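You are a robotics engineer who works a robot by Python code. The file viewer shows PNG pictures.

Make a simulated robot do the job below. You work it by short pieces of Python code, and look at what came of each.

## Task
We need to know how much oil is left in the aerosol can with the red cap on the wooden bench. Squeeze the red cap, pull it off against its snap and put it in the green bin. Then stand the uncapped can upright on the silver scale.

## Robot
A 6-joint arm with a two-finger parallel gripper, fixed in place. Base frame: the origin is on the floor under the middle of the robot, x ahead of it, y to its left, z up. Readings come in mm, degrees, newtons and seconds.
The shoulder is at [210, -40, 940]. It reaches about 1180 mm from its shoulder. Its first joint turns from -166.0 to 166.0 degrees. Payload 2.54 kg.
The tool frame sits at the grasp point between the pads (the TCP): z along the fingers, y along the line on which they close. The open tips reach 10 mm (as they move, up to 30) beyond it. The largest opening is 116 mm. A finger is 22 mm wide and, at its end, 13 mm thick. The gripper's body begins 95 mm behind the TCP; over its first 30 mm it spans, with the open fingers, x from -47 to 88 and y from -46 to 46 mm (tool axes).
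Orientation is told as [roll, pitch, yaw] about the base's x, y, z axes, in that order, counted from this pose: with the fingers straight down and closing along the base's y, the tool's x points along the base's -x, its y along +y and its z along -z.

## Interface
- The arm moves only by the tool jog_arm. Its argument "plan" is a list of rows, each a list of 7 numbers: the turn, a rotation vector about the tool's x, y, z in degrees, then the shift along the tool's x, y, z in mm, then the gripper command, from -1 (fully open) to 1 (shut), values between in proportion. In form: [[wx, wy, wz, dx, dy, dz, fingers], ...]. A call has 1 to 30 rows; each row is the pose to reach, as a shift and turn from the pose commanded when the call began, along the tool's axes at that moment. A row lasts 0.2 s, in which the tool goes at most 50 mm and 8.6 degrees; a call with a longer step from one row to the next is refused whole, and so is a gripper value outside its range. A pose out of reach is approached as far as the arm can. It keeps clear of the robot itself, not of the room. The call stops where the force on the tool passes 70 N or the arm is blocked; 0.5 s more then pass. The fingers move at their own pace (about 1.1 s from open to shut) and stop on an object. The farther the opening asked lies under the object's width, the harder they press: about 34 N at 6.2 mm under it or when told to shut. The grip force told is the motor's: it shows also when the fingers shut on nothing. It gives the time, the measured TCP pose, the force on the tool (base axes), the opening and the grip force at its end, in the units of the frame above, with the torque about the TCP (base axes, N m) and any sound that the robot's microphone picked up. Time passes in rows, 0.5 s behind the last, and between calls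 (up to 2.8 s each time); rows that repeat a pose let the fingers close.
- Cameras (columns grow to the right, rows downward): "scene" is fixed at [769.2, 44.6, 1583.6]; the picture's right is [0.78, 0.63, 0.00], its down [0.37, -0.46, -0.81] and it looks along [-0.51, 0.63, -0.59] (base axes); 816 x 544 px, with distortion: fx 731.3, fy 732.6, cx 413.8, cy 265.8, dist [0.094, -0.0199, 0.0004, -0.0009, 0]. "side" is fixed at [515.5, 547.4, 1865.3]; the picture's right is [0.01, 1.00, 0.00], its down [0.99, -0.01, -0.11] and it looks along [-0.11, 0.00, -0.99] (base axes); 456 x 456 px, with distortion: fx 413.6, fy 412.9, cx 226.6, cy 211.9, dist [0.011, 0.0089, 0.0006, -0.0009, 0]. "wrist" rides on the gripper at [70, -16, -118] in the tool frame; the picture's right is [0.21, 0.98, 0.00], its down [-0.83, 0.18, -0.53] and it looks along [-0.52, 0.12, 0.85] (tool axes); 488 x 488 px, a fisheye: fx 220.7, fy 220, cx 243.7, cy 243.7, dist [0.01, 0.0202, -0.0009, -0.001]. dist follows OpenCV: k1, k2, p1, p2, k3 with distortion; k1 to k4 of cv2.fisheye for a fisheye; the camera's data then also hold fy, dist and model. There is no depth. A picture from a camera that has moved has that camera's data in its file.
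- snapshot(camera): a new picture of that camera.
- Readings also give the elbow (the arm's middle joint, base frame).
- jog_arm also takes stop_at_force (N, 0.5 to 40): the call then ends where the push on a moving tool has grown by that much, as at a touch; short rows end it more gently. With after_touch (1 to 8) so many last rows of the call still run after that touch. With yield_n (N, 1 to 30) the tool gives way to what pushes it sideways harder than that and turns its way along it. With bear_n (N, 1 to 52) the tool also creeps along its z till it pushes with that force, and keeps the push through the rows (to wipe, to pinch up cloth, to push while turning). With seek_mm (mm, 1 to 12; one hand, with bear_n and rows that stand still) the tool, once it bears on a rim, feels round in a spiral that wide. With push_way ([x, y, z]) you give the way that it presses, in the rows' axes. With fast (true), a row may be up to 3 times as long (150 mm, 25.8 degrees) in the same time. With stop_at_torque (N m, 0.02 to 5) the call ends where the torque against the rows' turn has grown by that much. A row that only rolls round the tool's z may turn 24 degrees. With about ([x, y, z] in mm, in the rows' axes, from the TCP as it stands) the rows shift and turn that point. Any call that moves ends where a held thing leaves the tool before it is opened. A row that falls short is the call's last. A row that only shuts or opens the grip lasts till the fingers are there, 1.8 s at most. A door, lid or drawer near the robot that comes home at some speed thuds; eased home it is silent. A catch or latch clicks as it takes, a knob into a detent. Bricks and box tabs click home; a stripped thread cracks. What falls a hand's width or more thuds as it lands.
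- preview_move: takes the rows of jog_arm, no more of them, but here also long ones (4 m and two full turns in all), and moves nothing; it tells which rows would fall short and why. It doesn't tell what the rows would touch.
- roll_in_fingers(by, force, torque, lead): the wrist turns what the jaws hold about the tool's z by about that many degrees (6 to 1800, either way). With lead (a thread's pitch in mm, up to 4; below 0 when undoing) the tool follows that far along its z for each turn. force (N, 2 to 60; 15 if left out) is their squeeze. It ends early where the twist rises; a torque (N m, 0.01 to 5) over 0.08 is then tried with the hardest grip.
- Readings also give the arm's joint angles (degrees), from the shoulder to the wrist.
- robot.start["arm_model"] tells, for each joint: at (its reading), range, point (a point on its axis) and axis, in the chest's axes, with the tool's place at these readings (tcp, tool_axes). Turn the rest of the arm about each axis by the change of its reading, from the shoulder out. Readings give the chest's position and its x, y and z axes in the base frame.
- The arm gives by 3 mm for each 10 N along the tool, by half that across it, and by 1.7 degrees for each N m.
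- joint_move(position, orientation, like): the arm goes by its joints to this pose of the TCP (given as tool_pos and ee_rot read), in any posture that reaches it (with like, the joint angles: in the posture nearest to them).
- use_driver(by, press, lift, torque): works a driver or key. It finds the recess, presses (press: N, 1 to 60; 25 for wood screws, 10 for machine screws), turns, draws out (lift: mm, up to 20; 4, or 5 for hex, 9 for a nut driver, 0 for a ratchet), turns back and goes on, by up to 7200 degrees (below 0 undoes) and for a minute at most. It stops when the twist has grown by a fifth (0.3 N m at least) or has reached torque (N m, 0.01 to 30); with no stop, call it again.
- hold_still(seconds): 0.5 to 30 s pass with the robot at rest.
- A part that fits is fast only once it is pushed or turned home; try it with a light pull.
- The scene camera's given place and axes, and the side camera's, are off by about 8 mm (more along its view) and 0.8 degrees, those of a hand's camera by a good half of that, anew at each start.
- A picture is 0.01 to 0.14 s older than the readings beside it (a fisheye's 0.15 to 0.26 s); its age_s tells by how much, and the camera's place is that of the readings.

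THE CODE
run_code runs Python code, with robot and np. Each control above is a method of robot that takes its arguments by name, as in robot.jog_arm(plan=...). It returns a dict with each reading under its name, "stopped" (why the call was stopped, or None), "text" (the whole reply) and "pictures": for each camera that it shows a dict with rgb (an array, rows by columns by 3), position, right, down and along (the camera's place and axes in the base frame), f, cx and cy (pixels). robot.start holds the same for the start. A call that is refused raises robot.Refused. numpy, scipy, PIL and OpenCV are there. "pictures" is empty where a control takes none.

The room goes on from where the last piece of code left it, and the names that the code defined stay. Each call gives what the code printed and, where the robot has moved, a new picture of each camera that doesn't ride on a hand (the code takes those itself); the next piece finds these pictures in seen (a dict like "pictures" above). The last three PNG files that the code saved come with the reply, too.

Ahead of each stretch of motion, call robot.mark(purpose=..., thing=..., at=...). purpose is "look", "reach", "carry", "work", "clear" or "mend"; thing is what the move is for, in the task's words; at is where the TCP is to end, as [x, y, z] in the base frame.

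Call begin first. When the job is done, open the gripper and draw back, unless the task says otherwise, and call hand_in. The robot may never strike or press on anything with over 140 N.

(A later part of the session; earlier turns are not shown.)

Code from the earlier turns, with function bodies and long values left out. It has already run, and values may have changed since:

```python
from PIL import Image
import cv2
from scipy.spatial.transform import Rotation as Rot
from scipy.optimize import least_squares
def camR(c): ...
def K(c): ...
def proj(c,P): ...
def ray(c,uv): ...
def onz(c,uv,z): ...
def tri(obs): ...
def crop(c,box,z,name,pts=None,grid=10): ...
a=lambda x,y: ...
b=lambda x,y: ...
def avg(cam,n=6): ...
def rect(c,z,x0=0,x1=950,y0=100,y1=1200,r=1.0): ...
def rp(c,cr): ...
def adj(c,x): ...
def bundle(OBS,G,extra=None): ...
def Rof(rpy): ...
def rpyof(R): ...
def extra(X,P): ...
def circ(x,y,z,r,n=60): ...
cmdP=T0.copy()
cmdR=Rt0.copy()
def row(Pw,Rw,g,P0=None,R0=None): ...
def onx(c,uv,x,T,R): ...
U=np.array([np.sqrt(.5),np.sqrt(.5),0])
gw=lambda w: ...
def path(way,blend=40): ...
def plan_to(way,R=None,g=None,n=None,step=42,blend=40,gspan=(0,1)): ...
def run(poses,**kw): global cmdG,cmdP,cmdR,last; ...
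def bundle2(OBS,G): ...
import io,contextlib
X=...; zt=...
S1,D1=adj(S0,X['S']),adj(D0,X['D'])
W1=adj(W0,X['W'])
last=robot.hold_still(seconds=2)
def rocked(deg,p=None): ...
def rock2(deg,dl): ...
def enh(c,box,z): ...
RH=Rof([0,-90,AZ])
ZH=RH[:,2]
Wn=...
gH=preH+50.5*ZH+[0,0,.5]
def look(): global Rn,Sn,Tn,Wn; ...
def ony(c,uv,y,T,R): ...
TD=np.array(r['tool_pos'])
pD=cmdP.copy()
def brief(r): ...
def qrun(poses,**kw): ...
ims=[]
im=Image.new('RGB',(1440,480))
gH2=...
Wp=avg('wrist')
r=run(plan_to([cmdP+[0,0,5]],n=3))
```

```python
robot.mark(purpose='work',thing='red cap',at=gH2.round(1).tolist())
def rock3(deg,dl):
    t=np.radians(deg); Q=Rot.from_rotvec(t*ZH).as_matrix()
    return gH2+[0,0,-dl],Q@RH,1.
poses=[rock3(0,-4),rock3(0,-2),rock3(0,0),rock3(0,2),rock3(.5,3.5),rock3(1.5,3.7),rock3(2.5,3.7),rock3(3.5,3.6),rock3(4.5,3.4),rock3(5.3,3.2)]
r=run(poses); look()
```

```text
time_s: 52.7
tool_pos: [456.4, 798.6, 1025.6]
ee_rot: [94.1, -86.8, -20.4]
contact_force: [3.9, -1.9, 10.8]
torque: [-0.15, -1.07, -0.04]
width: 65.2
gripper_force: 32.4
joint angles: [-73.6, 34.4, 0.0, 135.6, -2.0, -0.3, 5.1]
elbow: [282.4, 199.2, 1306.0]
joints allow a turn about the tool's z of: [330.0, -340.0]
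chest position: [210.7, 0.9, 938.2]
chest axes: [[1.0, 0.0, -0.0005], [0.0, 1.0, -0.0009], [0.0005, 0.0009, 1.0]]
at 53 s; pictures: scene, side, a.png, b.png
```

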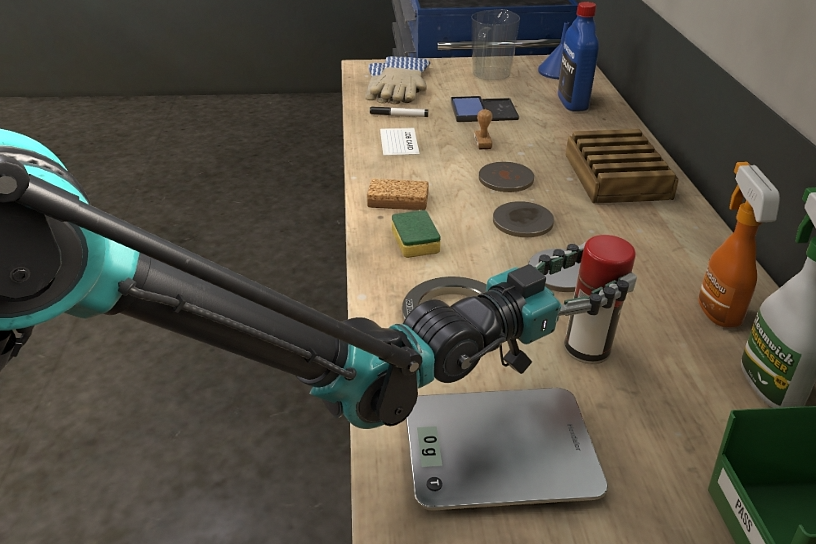

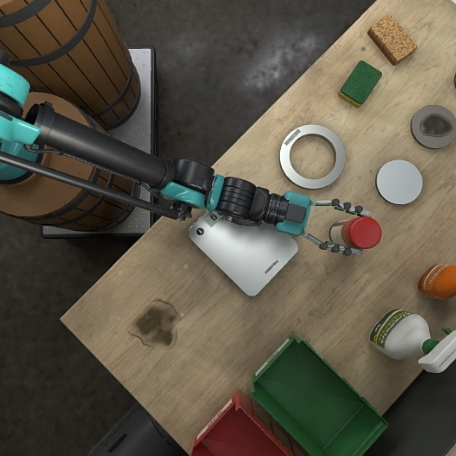

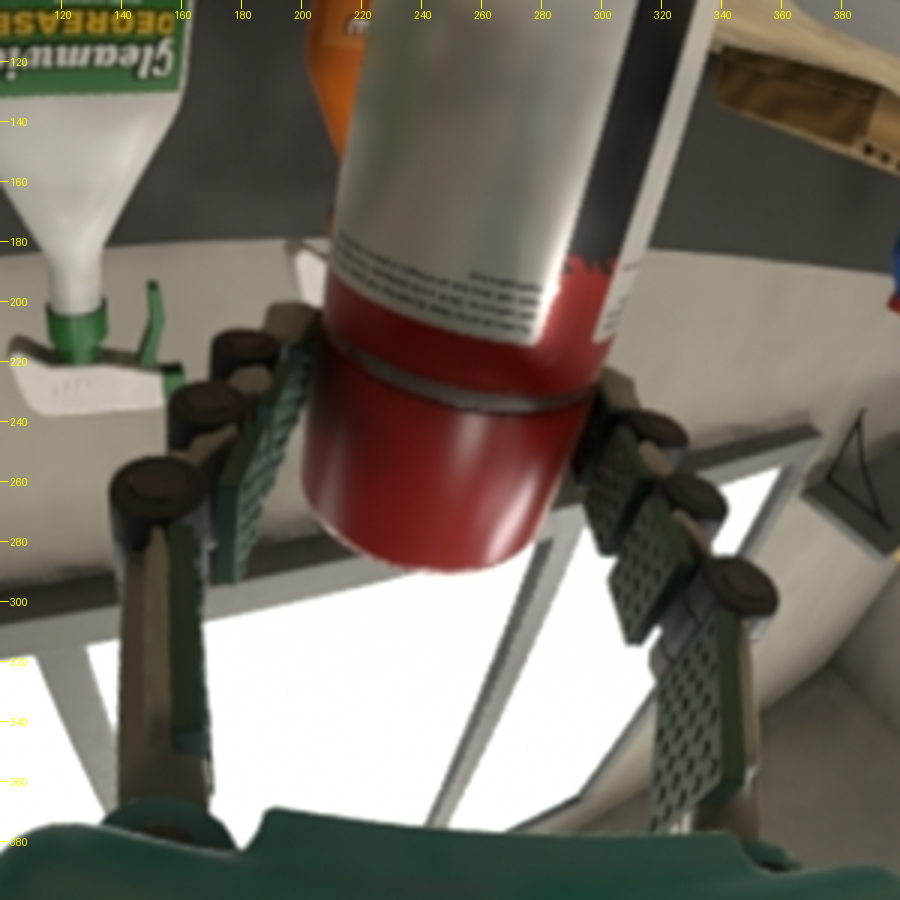

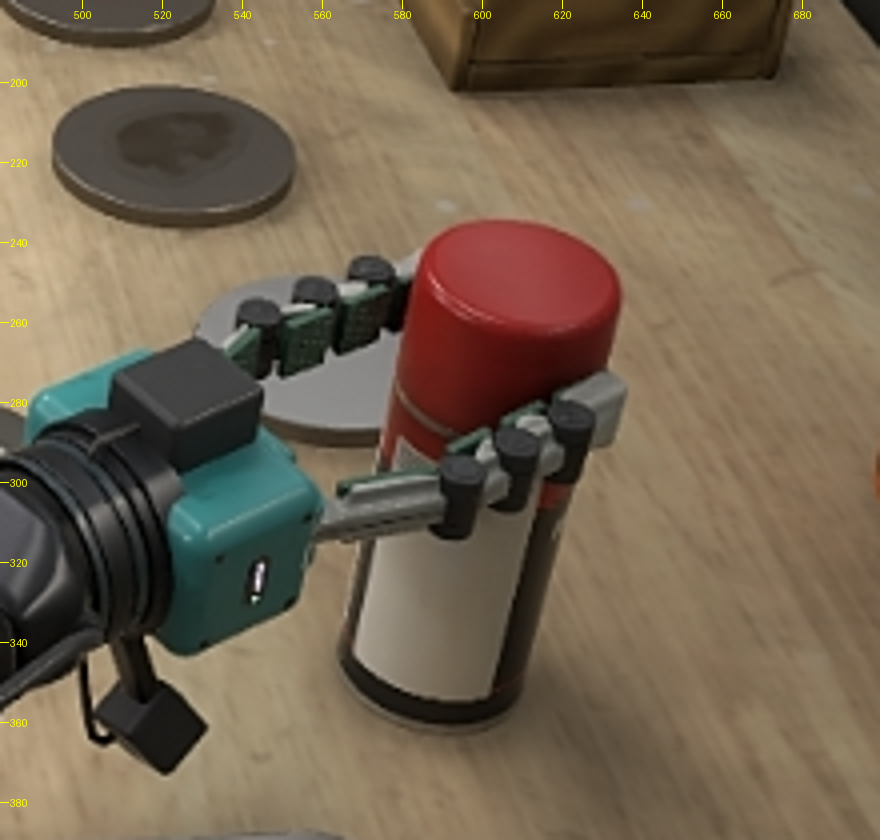

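```python
V=np.array([-np.sqrt(.5),np.sqrt(.5),0]); Z=np.array([0,0,1.])
uvz=lambda u,v,z:u*U+v*V+z*Z
def touv(p): p=np.array(p); return np.stack([p@U,p@V,p@Z],-1)
# bench end edge from the start pictures
for nm,c in (('side',D1),('wrist',W1)):
    g=c['rgb'].astype(np.float32).mean(2); out=[]
    for u in range(600,940,40):
        vs=np.arange(-375,-325,.25); uv=proj(c,[uvz(u,v,zt) for v in vs]).astype(np.float32)
        pr=cv2.remap(g,uv[None,:,0],uv[None,:,1],cv2.INTER_CUBIC)[0]; m=(pr[:30].mean()+pr[-30:].mean())/2
        out.append(vs[np.argmax(pr>m)])
    print(nm,out)
R00=Rof([0,-90,0])
def Rj(az,j): return Rot.from_euler('z',az,degrees=True).as_matrix()@Rot.from_euler('XYX',j,degrees=True).as_matrix()@R00
SH=np.array([210.3,-39.5,0])
def azof(Tp,R): w=Tp-245*R[:,2]-SH; return np.degrees(np.arctan2(w[1],w[0]))
def jof(Tp,R):
    az=azof(Tp,R); return Rot.from_matrix(Rot.from_euler('z',-az,degrees=True).as_matrix()@R@R00.T).as_euler('XYX',degrees=True)
def Rfor(Tp,j):
    az=np.degrees(np.arctan2(*(Tp-SH)[[1,0]]))
    for i in range(40): az=azof(Tp,Rj(az,j))
    return Rj(az,j)
def RLie(phi):
    t=np.radians(phi); z=np.sin(t)*U-np.cos(t)*Z; return np.c_[V,np.cross(z,V),z]
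RL=RLie(45); hov=uvz(830,-373,zt+32.5+25)-15.5*RL[:,2]
jE=jof(hov,RL); print(hov,jE)
th=np.linspace(0,2*np.pi,24,endpoint=False)
canpts=np.concatenate([np.c_[np.full(24,x),32.5*np.cos(th),15.5+32.5*np.sin(th)] for x in (-28,60,148)])
start=[rock3(3.5,1.5),rock3(2,-3),rock3(.5,-12)]
sv=cmdP.copy(); cmdP=start[-1][0].copy()
f,L=path([gH2+[0,0,55],uvz(840,60,1085),uvz(820,-330,1070),hov],blend=70); cmdP=sv
poses=list(start); n=27
for i in range(1,n+1):
    t=(1-np.cos(np.pi*(i+1.5)/(n+1.5)))/2; Tp=f(t); k=np.clip(t/.9,0,1); k=k*k*(3-2*k)
    poses.append((Tp,Rfor(Tp,np.array([jE[0]*k,jE[1]*np.clip(t/.9,0,1)**.7,jE[2]*k])),1.))
for i,(Tp,R,_) in enumerate(poses):
    q=touv(Tp+canpts@R.T); print(i,touv(Tp),'low',q[q[:,2].argmin()],'umax %.0f'%q[:,0].max(), np.linalg.norm(Tp-poses[i-1][0]).round(), np.degrees(Rot.from_matrix(R.T@poses[i-1][1]).magnitude()).round(1))
print(robot.preview_move(plan=[row(*q) for q in poses])['text'])
print(robot.preview_move(plan=[row(*q) for q in poses[2::3]]+[row(hov-35*Z,RL,1),row(hov-25*Z-70*V,RL,1),row(hov-35*Z,RLie(65),1),row(hov-25*Z+80*V,RLie(0),1)])['text'])
```

```text
side [np.float64(-350.0), np.float64(-350.25), np.float64(-350.0), np.float64(-350.25), np.float64(-350.0), np.float64(-350.5), np.float64(-350.75), np.float64(-350.25), np.float64(-351.0)]
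wrist [np.float64(-350.5), np.float64(-351.5), np.float64(-351.25), np.float64(-351.75), np.float64(-351.75), np.float64(-352.25), np.float64(-352.25), np.float64(-352.25), np.float64(-352.0)]
[842.9  315.4  945.15] [19.31 48.52 62.12]
0 [ 888.49  243.8  1023.5 ] low [913.31 230.67 873.79] umax 935 626.0 108.1
1 [ 888.49  243.8  1028.  ] low [915.18 227.24 878.96] umax 935 4.0 1.5
2 [ 888.49  243.8  1037.  ] low [917.04 223.82 888.72] umax 935 9.0 1.5
3 [ 888.49  243.8  1050.72] low [923.05 263.04 900.24] umax 936 14.0 3.3
4 [ 888.18  242.61 1063.53] low [917.93 260.04 911.81] umax 936 13.0 2.0
5 [ 884.85  229.99 1073.9 ] low [911.94 237.97 921.01] umax 934 17.0 2.3
6 [ 879.67  210.35 1078.96] low [899.98 217.81 925.  ] umax 930 21.0 2.8
7 [ 873.43  186.69 1081.39] low [885.83 195.34 926.65] umax 925 25.0 3.4
8 [ 866.3   159.7  1082.29] low [869.92 163.36 927.22] umax 919 28.0 4.2
9 [ 858.42  129.81 1083.1 ] low [851.95 139.74 928.4 ] umax 912 31.0 5.1
10 [ 850.59   97.21 1083.75] low [833.78 116.5  930.72] umax 905 34.0 6.1
11 [ 844.01   62.08 1083.88] low [814.16  86.07 934.05] umax 899 36.0 7.2
12 [ 839.12   24.9  1083.37] low [800.51  64.51 938.96] umax 895 38.0 8.1
13 [ 836.22  -13.8  1082.16] low [791.48  43.53 945.69] umax 892 39.0 8.8
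14 [ 834.18  -53.4  1080.64] low [786.8   22.51 954.52] umax 889 40.0 9.3
15 [ 832.14  -93.36 1079.1 ] low [785.89   0.51 965.25] umax 887 40.0 9.4
16 [ 830.09 -133.2  1077.57] low [788.52 -23.28 977.06] umax 884 40.0 9.2
17 [ 828.08 -172.44 1076.06] low [793.92 -49.33 988.93] umax 881 39.0 8.7
18 [ 826.12 -210.59 1074.59] low [800.99 -77.54 999.91] umax 877 38.0 7.9
19 [ 824.25 -247.2  1073.18] low [ 808.55 -107.3  1009.21] umax 874 37.0 6.9
20 [ 822.5  -281.67 1070.13] low [ 815.61 -137.49 1014.64] umax 870 35.0 5.7
21 [ 821.06 -311.74 1058.94] low [ 821.27 -165.19 1009.57] umax 867 32.0 4.4
22 [ 820.1  -333.92 1039.84] low [ 824.72 -186.21  994.31] umax 865 29.0 3.0
23 [ 819.62 -347.57 1017.47] low [ 825.87 -199.35  973.85] umax 864 26.0 1.8
24 [ 819.43 -355.47  996.06] low [ 831.03 -383.21  952.6 ] umax 864 23.0 0.6
25 [ 819.29 -361.68  978.03] low [ 830.67 -389.51  934.57] umax 863 19.0 0.5
26 [ 819.18 -366.58  963.78] low [ 830.38 -394.49  920.32] umax 863 15.0 0.4
27 [ 819.1  -370.13  953.47] low [ 830.17 -398.09  910.01] umax 863 11.0 0.3
28 [ 819.06 -372.28  947.24] low [ 830.04 -400.27  903.78] umax 863 7.0 0.2
29 [ 819.04 -373.    945.15] low [ 830.   -401.    901.69] umax 863 2.0 0.1
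every row is in reach
every row is in reach
at 53 s; pictures: scene, side
```

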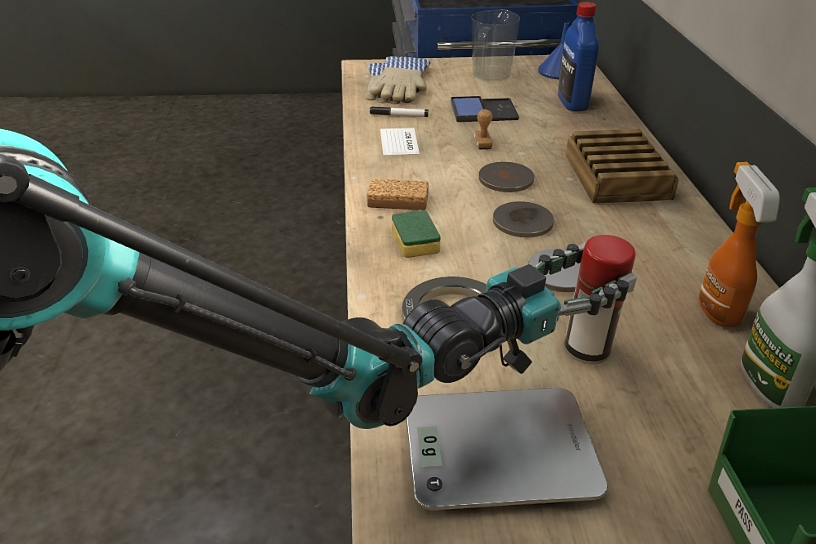

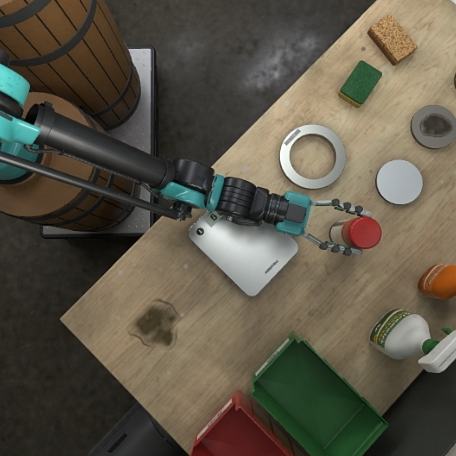

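```python
sv=cmdP.copy(); cmdP=start[-1][0].copy()
f,L=path([gH2+[0,0,58],uvz(840,60,1085),uvz(820,-290,1020),hov],blend=90); cmdP=sv
poses=list(start); n=27
for i in range(1,n+1):
    t=(1-np.cos(np.pi*(i+1.5)/(n+1.5)))/2; Tp=f(t); k=t**1.3
    poses.append((Tp,Rfor(Tp,np.array([jE[0]*k,jE[1]*t**.85,jE[2]*k])),1.))
lows=np.array([(lambda q:q[q[:,2].argmin()])(touv(Tp+canpts@R.T)) for Tp,R,_ in poses])
st=[np.degrees(Rot.from_matrix(poses[i][1].T@poses[i-1][1]).magnitude()) for i in range(1,30)]
print(lows[:,1:].round().tolist(),max(st))
assert max(st)<8.5 and lows[(lows[:,1]<200)&(lows[:,1]>-40),2].min()>915
robot.mark(purpose='carry',thing='aerosol can',at=hov.round(1).tolist())
r=run(poses)
def look2(extra=None):
    global Wn,Dn,Tn,Rn
    Wn=adj(avg('wrist'),X['W']);Dn=adj(avg('side'),X['D']); Tn=np.array(last['tool_pos']); Rn=Rof(last['ee_rot'])
    E=[uvz(u,-350.7,zt) for u in range(740,960,10)]
    crop(Wn,(100,120,420,340),4,'a.png',proj(Wn,E),grid=20); crop(Dn,(70,300,220,440),6,'b.png',grid=20)
    print('pad centre',touv(Tn+15.5*Rn[:,2]),'axis',touv(Rn[:,0]).round(3).tolist(),'F',touv(last.get('mean force') or last['contact_force']),'M',touv(last['torque']))
look2()
```

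```text
[[231.0, 874.0], [227.0, 879.0], [224.0, 889.0], [258.0, 901.0], [257.0, 912.0], [239.0, 922.0], [221.0, 927.0], [200.0, 929.0], [177.0, 929.0], [145.0, 930.0], [119.0, 929.0], [93.0, 929.0], [67.0, 928.0], [41.0, 927.0], [15.0, 925.0], [-9.0, 924.0], [-33.0, 924.0], [-57.0, 926.0], [-80.0, 928.0], [-103.0, 930.0], [-125.0, 932.0], [-145.0, 932.0], [-164.0, 929.0], [-180.0, 925.0], [-193.0, 918.0], [-204.0, 912.0], [-213.0, 908.0], [-220.0, 904.0], [-224.0, 902.0], [-401.0, 902.0]] 6.98810829846
time_s: 59.8
tool_pos: [842.6, 315.1, 942.4]
ee_rot: [44.9, 0.1, -44.9]
contact_force: [0.1, 0.8, -3.4]
torque: [-0.19, -0.17, -0.01]
width: 65.2
gripper_force: 31.7
joint angles: [-24.5, 19.5, 0.0, 127.8, 19.5, 48.6, 61.9]
elbow: [342.3, 25.0, 1363.0]
joints allow a turn about the tool's z of: [110.0, -230.0]
chest position: [211.1, 0.5, 938.1]
chest axes: [[1.0, 0.0, -0.0009], [0.0, 1.0, -0.0005], [0.0009, 0.0005, 1.0]]
pad centre [ 829.56 -372.96  931.42] axis [-0.002, 1.0, 0.002] F [ 0.64  0.49 -3.4 ] M [-0.25  0.01 -0.01]
at 60 s; pictures: scene, side, a.png, b.png
```

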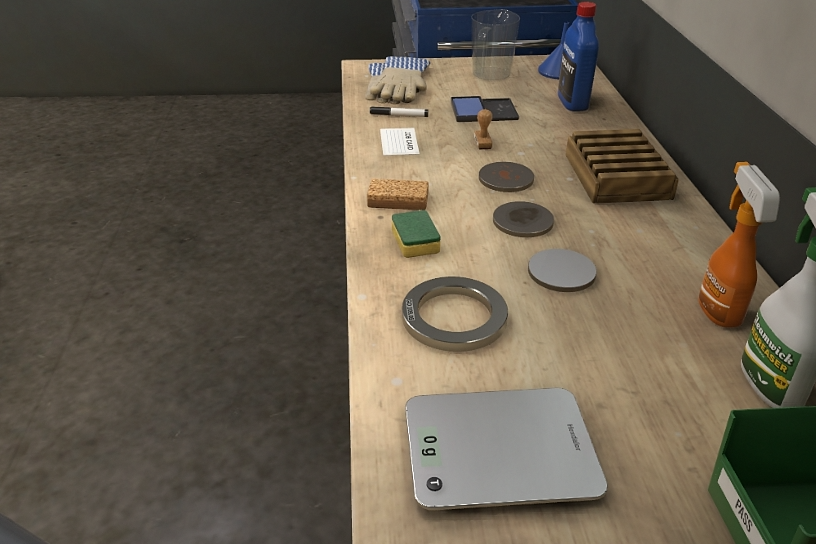

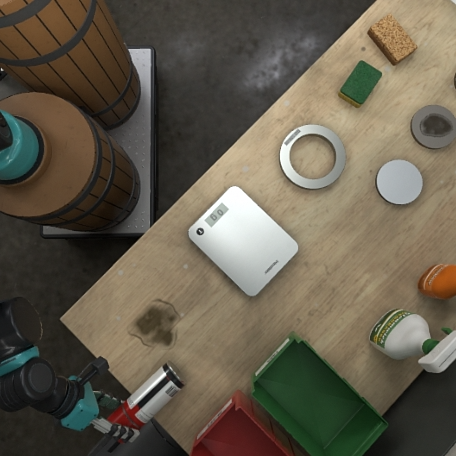

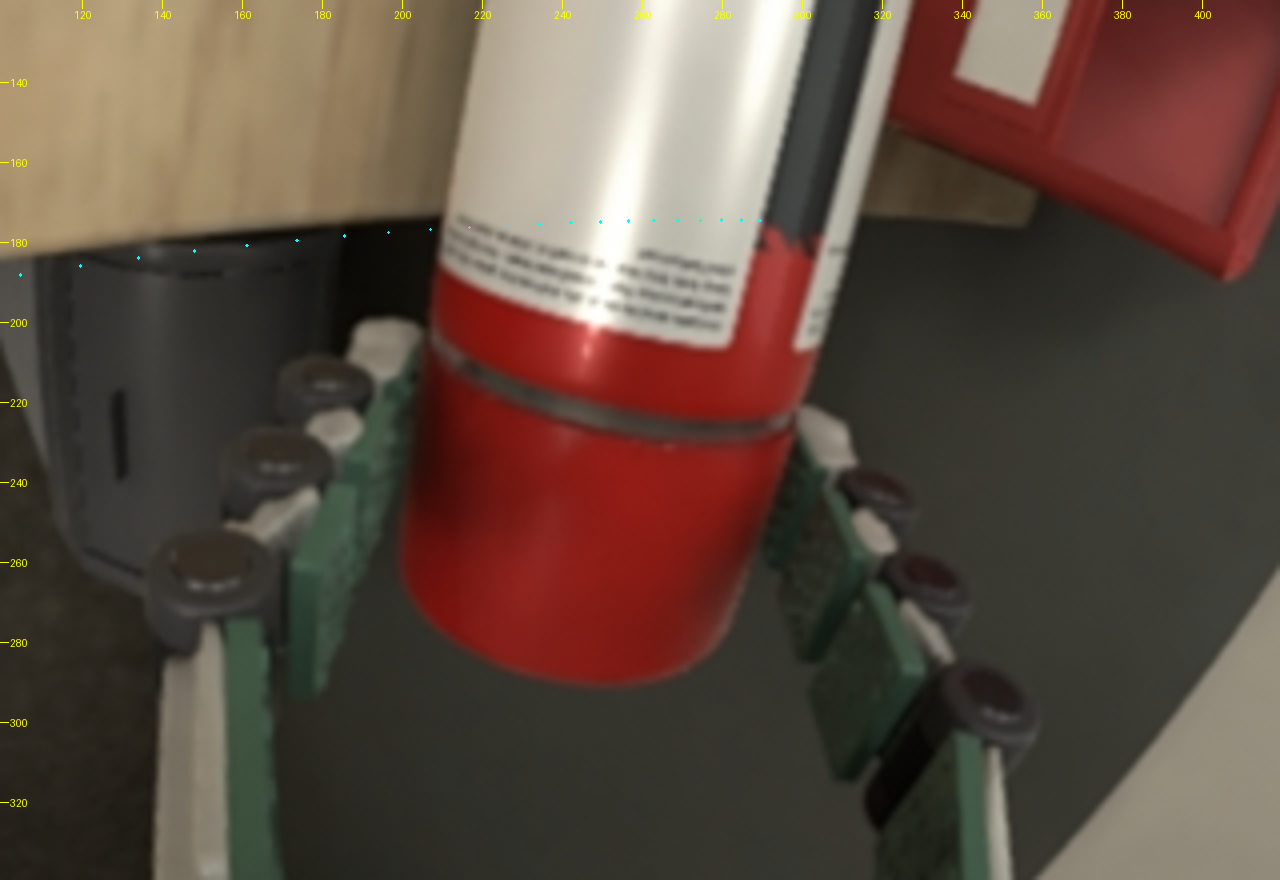

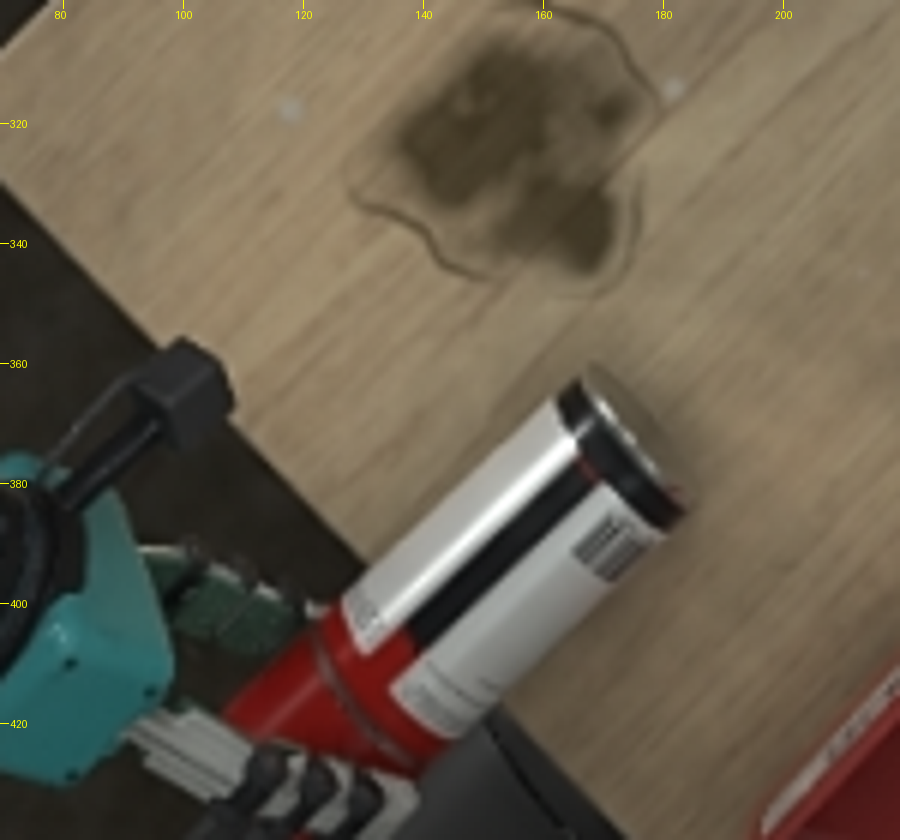

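```python
crop(Wn,(160,20,380,310),5,'a.png',grid=10); crop(Wp,(160,20,380,310),5,'b.png',grid=10)
print([touv(onz(Wn,u,zt)) for u in [(110,182.5),(160,177),(205,173.3),(340,174.5)]])
```

```text
[array([ 753.66, -347.49,  876.69]), array([ 788.77, -347.79,  876.69]), array([ 827.33, -347.53,  876.69]), array([1124.61, -347.55,  876.69])]
at 60 s; pictures: a.png, b.png
```

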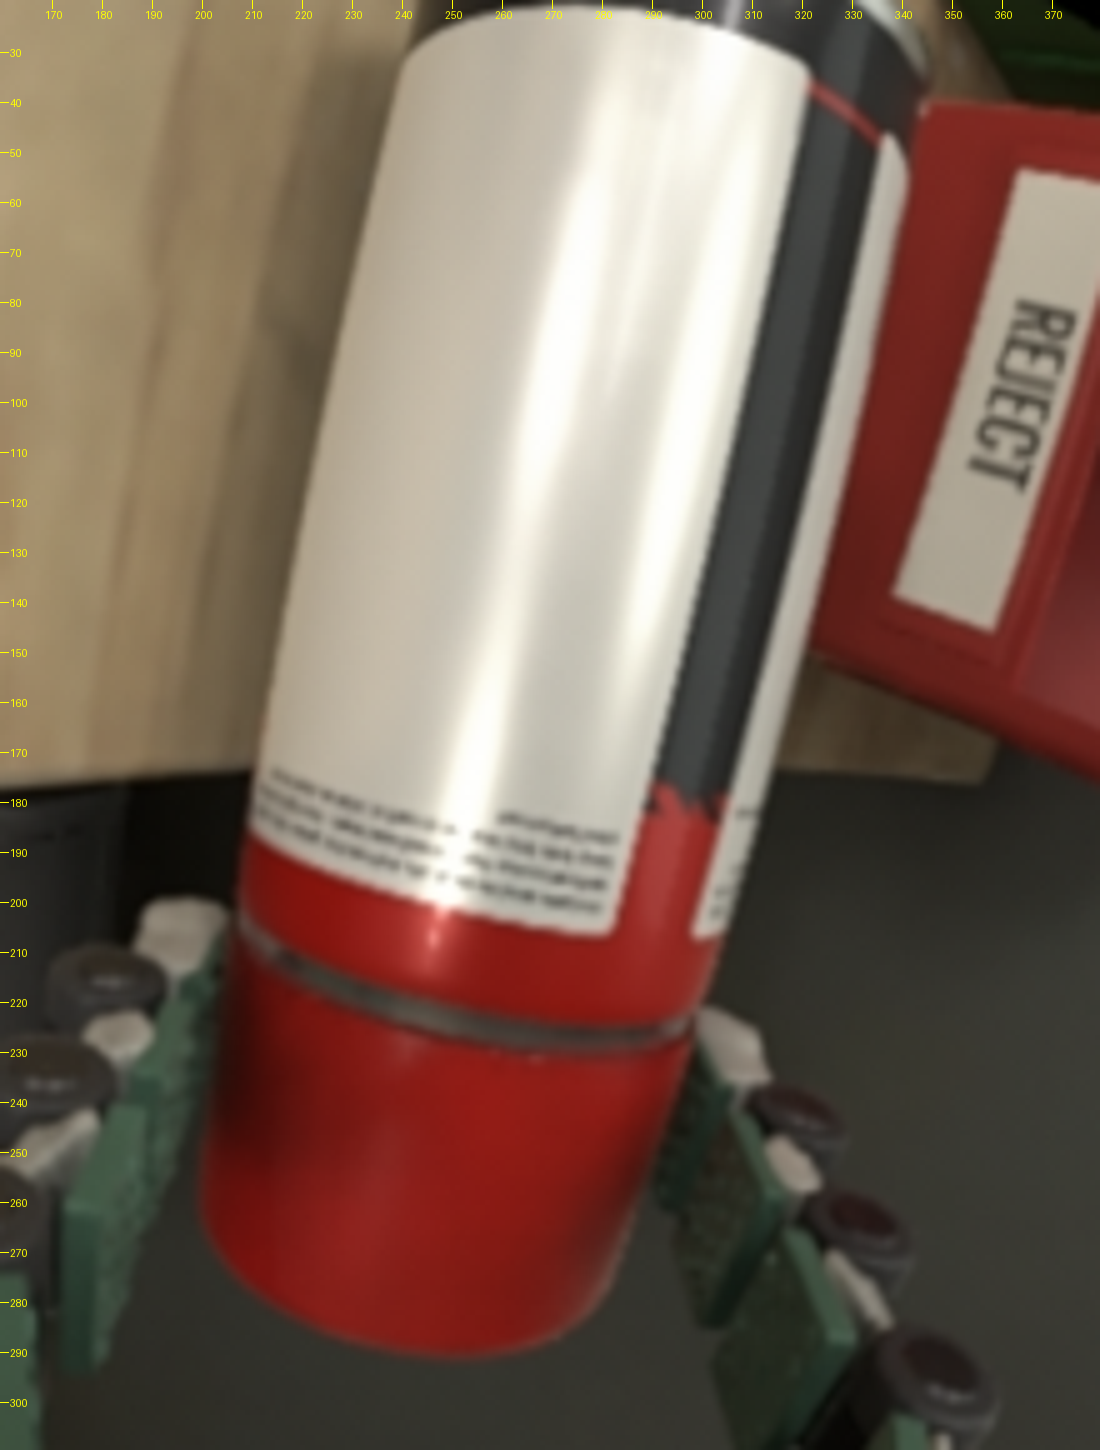

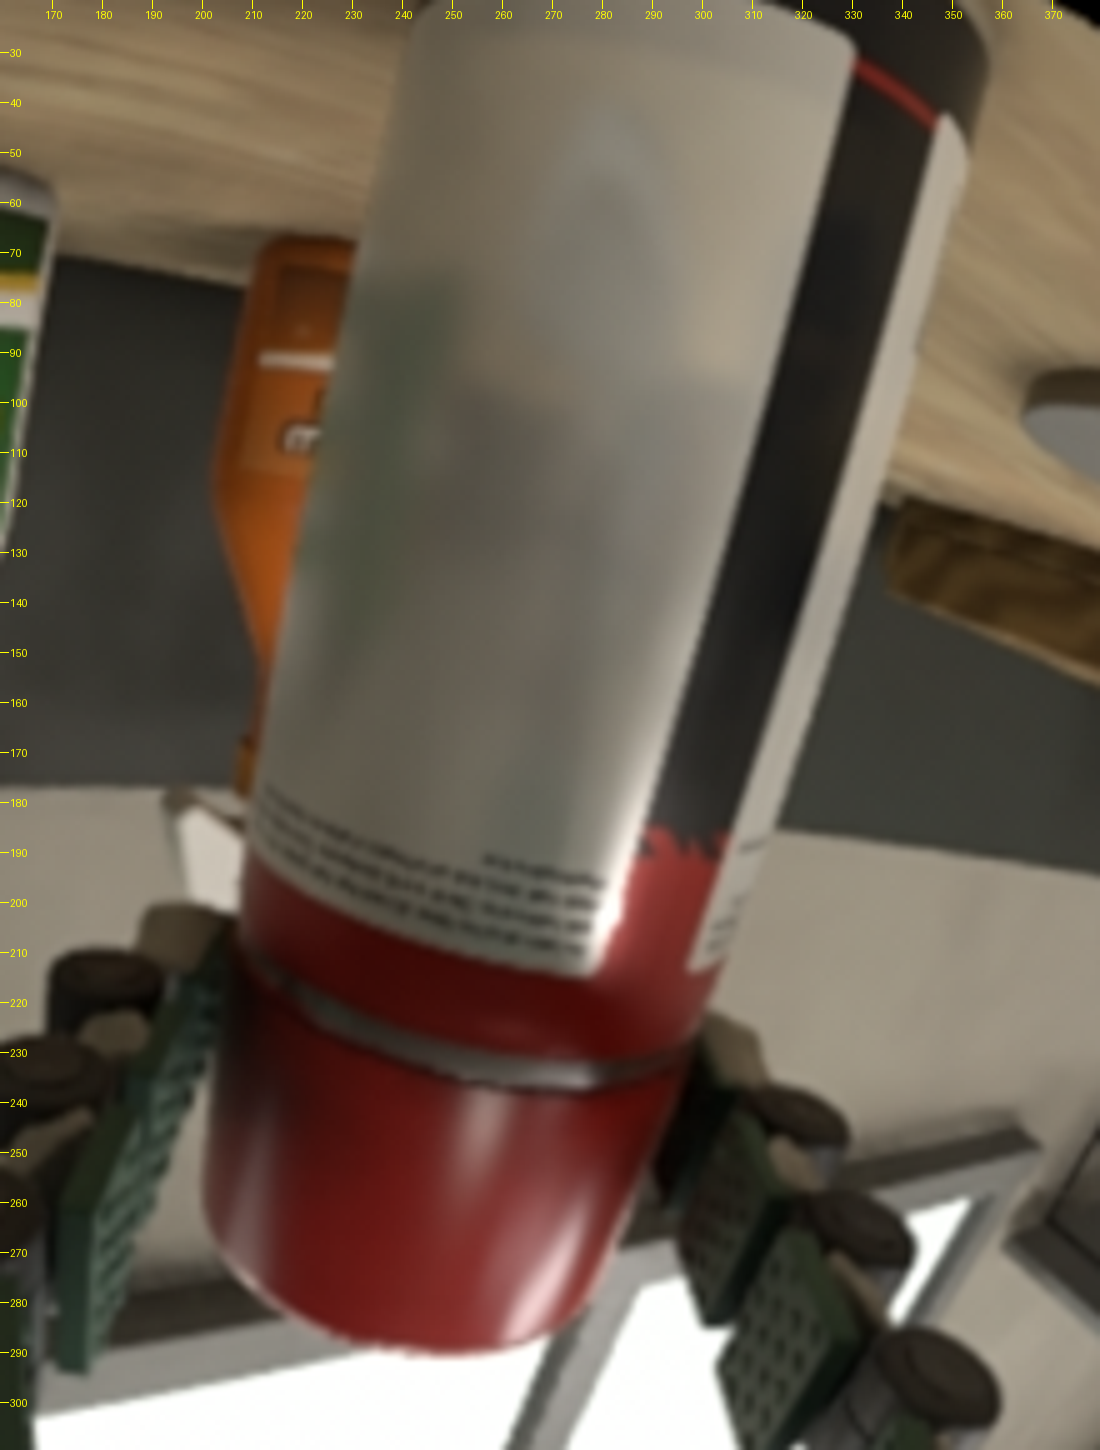

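```python
def fitcan(c,T,R,sil,seam,r=32.3):
    o=R.T@(c['position']-T); ds=[R.T@ray(c,u) for u in sil]; dm=[R.T@ray(c,u) for u in seam]
    def un(x):
        ax=np.array([1,x[3],x[4]]); return x[:3],ax/np.linalg.norm(ax)
    def res(x):
        p,ax=un(x); e=[]
        for d in ds:
            n=np.cross(d,ax); e.append(abs((p-o)@n)/np.linalg.norm(n)-r)
        for d in dm:
            q=o+d*((p-o)@ax)/(d@ax); e.append((np.linalg.norm(q-p)-r)*.4)
        return e
    s_=least_squares(res,[15,0,16,0,0]); return (*un(s_.x),s_.fun.round(1))
print('before',fitcan(Wn,Tn,Rn,[(238.5,40),(229.5,75),(219,130),(209.5,185),(349.5,65),(339.5,105),(326,145),(312,190)],[(222,223),(240,232),(260,237),(280,238)]))
ps,ax,e=fitcan(Wn,Tn,Rn,[(238,40),(227,85),(217.5,135),(210,177),(339.5,65),(331,105),(321,148),(309,190)],[(222,218),(240,225),(260,229.5),(280,230)])
print('now',ps,ax,np.degrees(np.arcsin(ax[2])),e,touv(Tn+Rn@ps))
print('side: seam top',touv(onz(Dn,(127.5,417),963)),'edge',touv(onz(Dn,(120,384),zt)),touv(onz(Dn,(165,430),zt)))
def Rcan(phi,ax,dip=0):
    # hand pose that lays the can's axis along V
    yt=np.array([0,1.,0]); yt=yt-ax*(yt@ax); yt/=np.linalg.norm(yt); A=np.c_[ax,yt,np.cross(ax,yt)]
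    return Rot.from_rotvec(-np.radians(dip)*U).as_matrix()@RLie(phi)@A.T
RL2=Rcan(80,ax,1.0); offL=Tn-cmdP; print(offL)
tgt=uvz(830,-354.5,zt+32.5+10)-RL2@ps
print(touv(tgt),jof(tgt,RL2),'wrist',touv(tgt-245*RL2[:,2]))
for q in [(25,-46,-98),(25,-46,-150),(95,-31,-135),(79,-31,-118),(13,-53,0),(11,-46,29)]: print(q,touv(tgt+RL2@np.array(q))-[0,0,10+zt])
print(robot.preview_move(plan=[row(tgt,RL2,1),row(tgt-20*Z,RL2,1),row(tgt-10*Z-60*V,RL2,1)])['text'])
```

```text
before (array([13.64,  0.45, 22.58]), array([ 1.  , -0.01, -0.01]), array([-0.2,  0.3, -0. ,  0. , -0.2,  0.4, -0.4,  0.1, -0.4,  0. ,  0.1,
        0.2]))
now [14.6  -0.03 22.42] [ 0.99 -0.02  0.1 ] 5.854915844902128 [-0.2  0.2 -0.1  0.  -0.1 -0.   0.3 -0.1 -0.1  0.2  0.2 -0.4] [ 834.4  -358.34  926.52]
side: seam top [ 825.84 -353.98  963.  ] edge [ 769.52 -352.9   876.69] [ 914.02 -351.29  876.69]
[-0.3  -0.3  -2.75]
[ 809.44 -371.25  922.78] [71.62 33.14 16.77] wrist [ 569.33 -395.51  965.01]
(25, -46, -98) [ 702.99 -355.89    8.21]
(25, -46, -150) [ 652.03 -361.04   17.17]
(95, -31, -135) [ 662.56 -289.96   30.83]
(79, -31, -118) [ 680.77 -304.2    27.57]
(13, -53, 0) [ 798.98 -358.1   -15.83]
(11, -46, 29) [ 828.81 -357.25  -13.98]
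every row is in reach
at 60 s; pictures: scene, side
```

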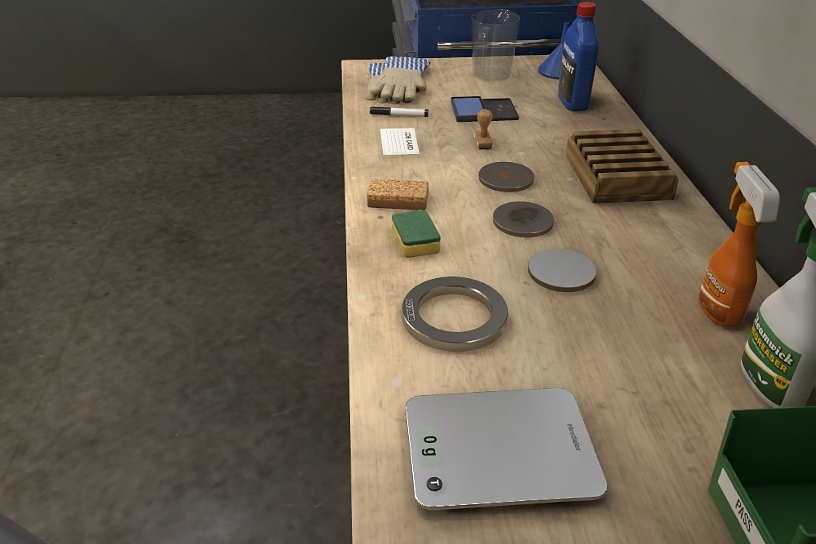

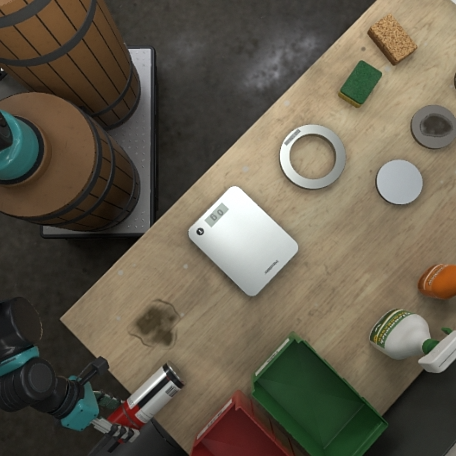

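```python
ps,ax,e=fitcan(Wn,Tn,Rn,[(238,40),(227,85),(217.5,135),(210,177),(339.5,65),(331,105),(321,148),(309,190)],[(222,218),(240,225),(260,229.5),(280,230)],r=31.2)
ax[1]=-.008; ax/=np.linalg.norm(ax); print(ps,ax)
RL2=Rcan(80,ax,.5)
tgt=uvz(830,-355.5,zt+31.5+8)-RL2@ps
robot.mark(purpose='carry',thing='aerosol can',at=tgt.round(1).tolist())
r=run(plan_to([tgt-offL],RL2,n=10)); look2(); crop(Wn,(100,20,380,310),4,'a.png',proj(Wn,[uvz(u,-350.7,zt) for u in range(740,960,10)]),grid=10)
```

```text
[16.56 -0.67 17.7 ] [ 0.99 -0.01  0.1 ]
time_s: 62.3
tool_pos: [839.6, 311.4, 919.8]
ee_rot: [79.8, 1.1, -39.2]
contact_force: [-0.3, 0.1, -3.1]
torque: [-0.18, -0.11, -0.03]
width: 65.2
gripper_force: 31.9
joint angles: [-19.0, 31.4, 0.0, 154.1, 71.3, 33.3, 16.8]
elbow: [430.2, 32.3, 1320.8]
joints allow a turn about the tool's z of: [150.0, -190.0]
chest position: [211.1, 0.4, 938.1]
chest axes: [[1.0, 0.0, -0.001], [0.0, 1.0, -0.0004], [0.001, 0.0004, 1.0]]
pad centre [ 829.05 -371.9   917.06] axis [-0.101, 0.995, 0.019] F [-0.14  0.28 -3.1 ] M [-0.21  0.05 -0.03]
at 62 s; pictures: scene, side, b.png, a.png
```

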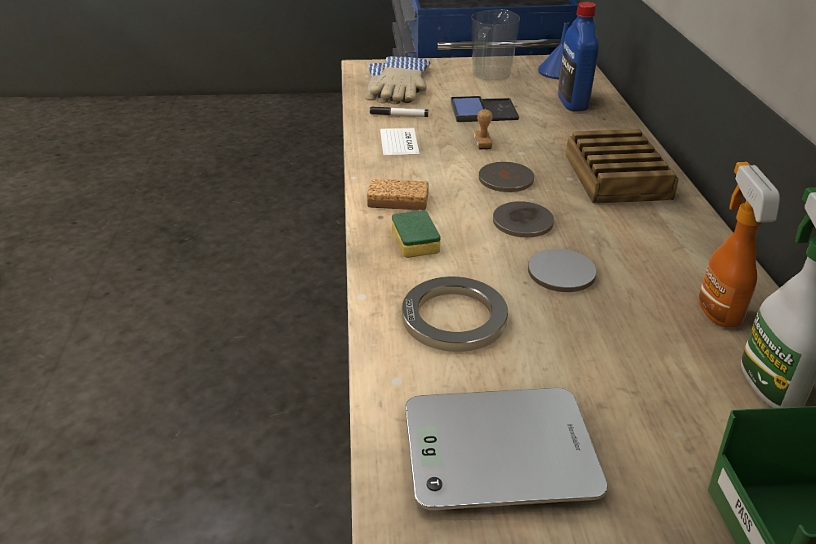

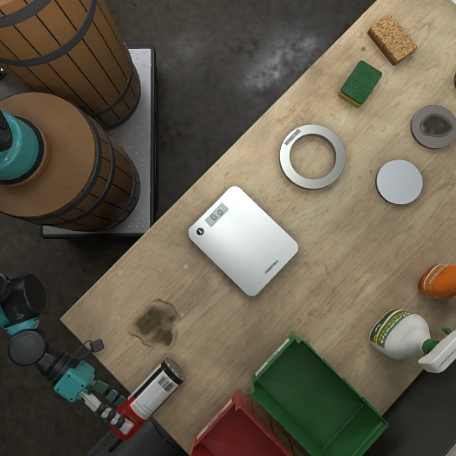

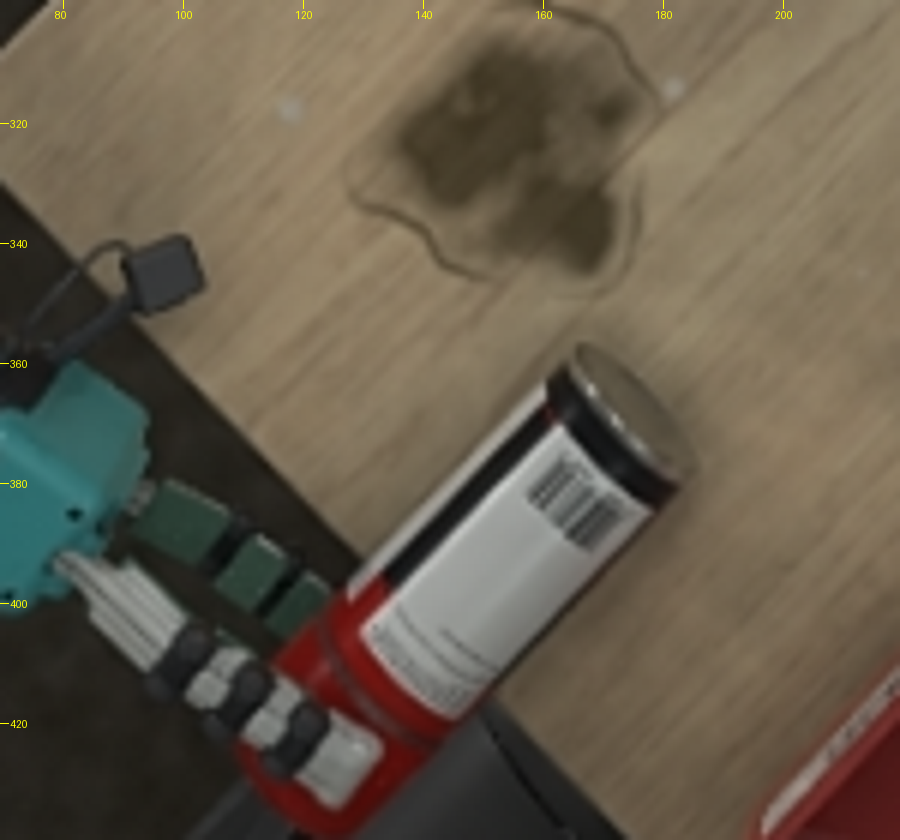

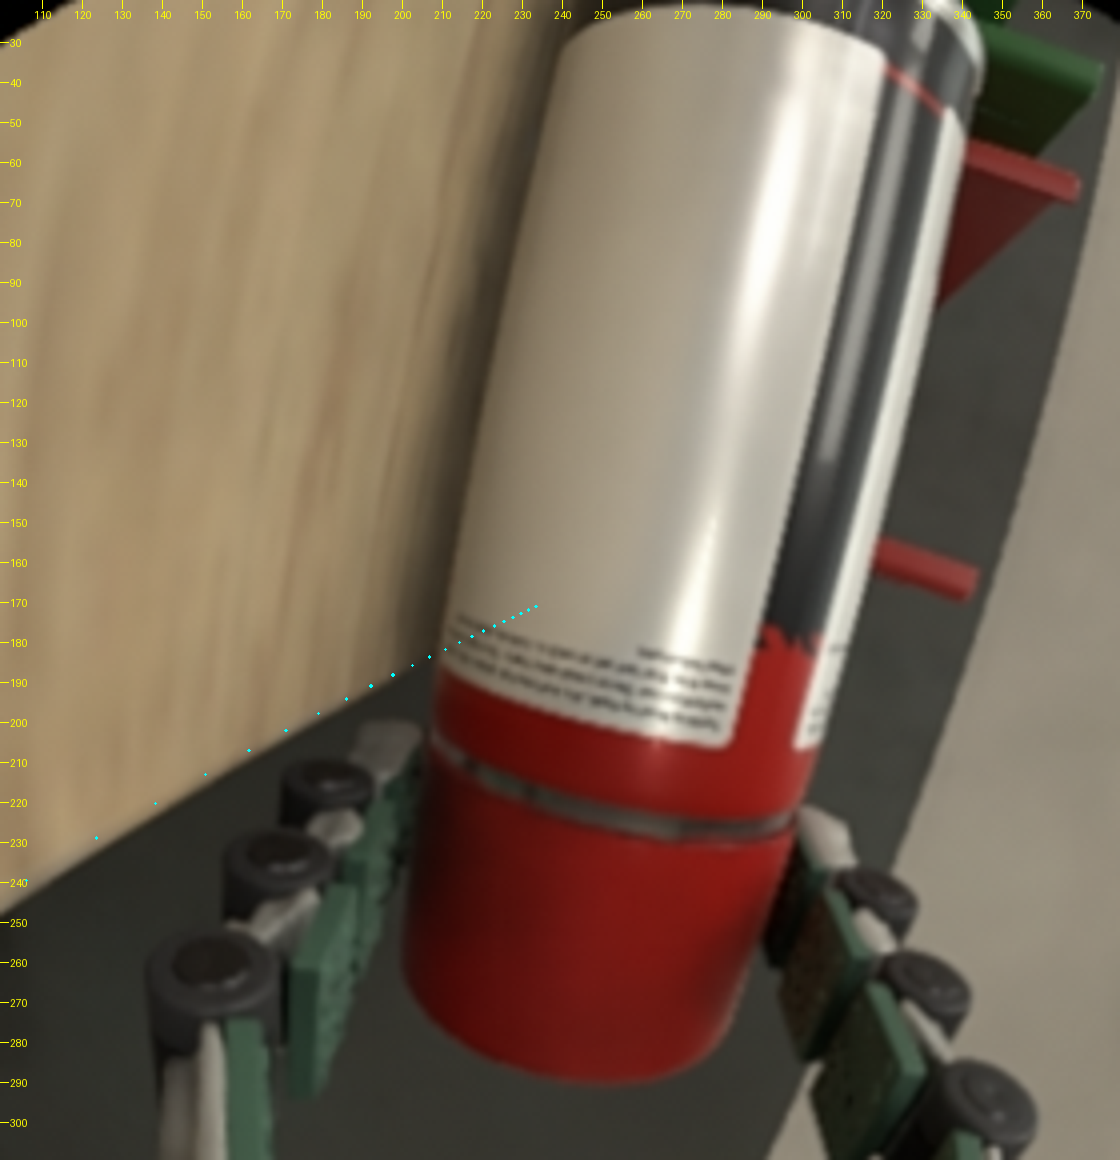

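```python
robot.mark(purpose='work',thing='red cap',at=(Tn-9*Z).round(1).tolist())
r=run([(cmdP-d*Z+min(1,d/4)*V,RL2,1.) for d in (2,4,5.5,7,8,9,10)],stop_at_force=14); look2()
```

```text
time_s: 63.9
tool_pos: [840.0, 311.9, 915.8]
ee_rot: [80.2, 2.3, -39.4]
contact_force: [0.2, -0.1, -0.6]
torque: [0.01, 0.04, 0.02]
width: 65.2
gripper_force: 31.6
joint angles: [-19.1, 32.2, 0.0, 155.0, 72.0, 33.1, 17.4]
elbow: [431.2, 37.8, 1315.5]
joints allow a turn about the tool's z of: [150.0, -190.0]
chest position: [211.0, 0.4, 938.1]
chest axes: [[1.0, 0.0, -0.0009], [0.0, 1.0, -0.0004], [0.0009, 0.0004, 1.0]]
stopped in row 6: the force on the tool changed by as much as was asked; the commanded pose now lies on the row's line, as far along as the tool got
STOPPED stopped in row 6: the force on the tool changed by as much as was asked; the commanded pose now lies on the row's line, as far along as the tool got
pad centre [ 829.71 -371.83  913.16] axis [-0.098, 0.994, 0.04] F [ 0.07 -0.21 -0.6 ] M [0.04 0.02 0.02]
at 64 s; pictures: scene, side, a.png, b.png
```

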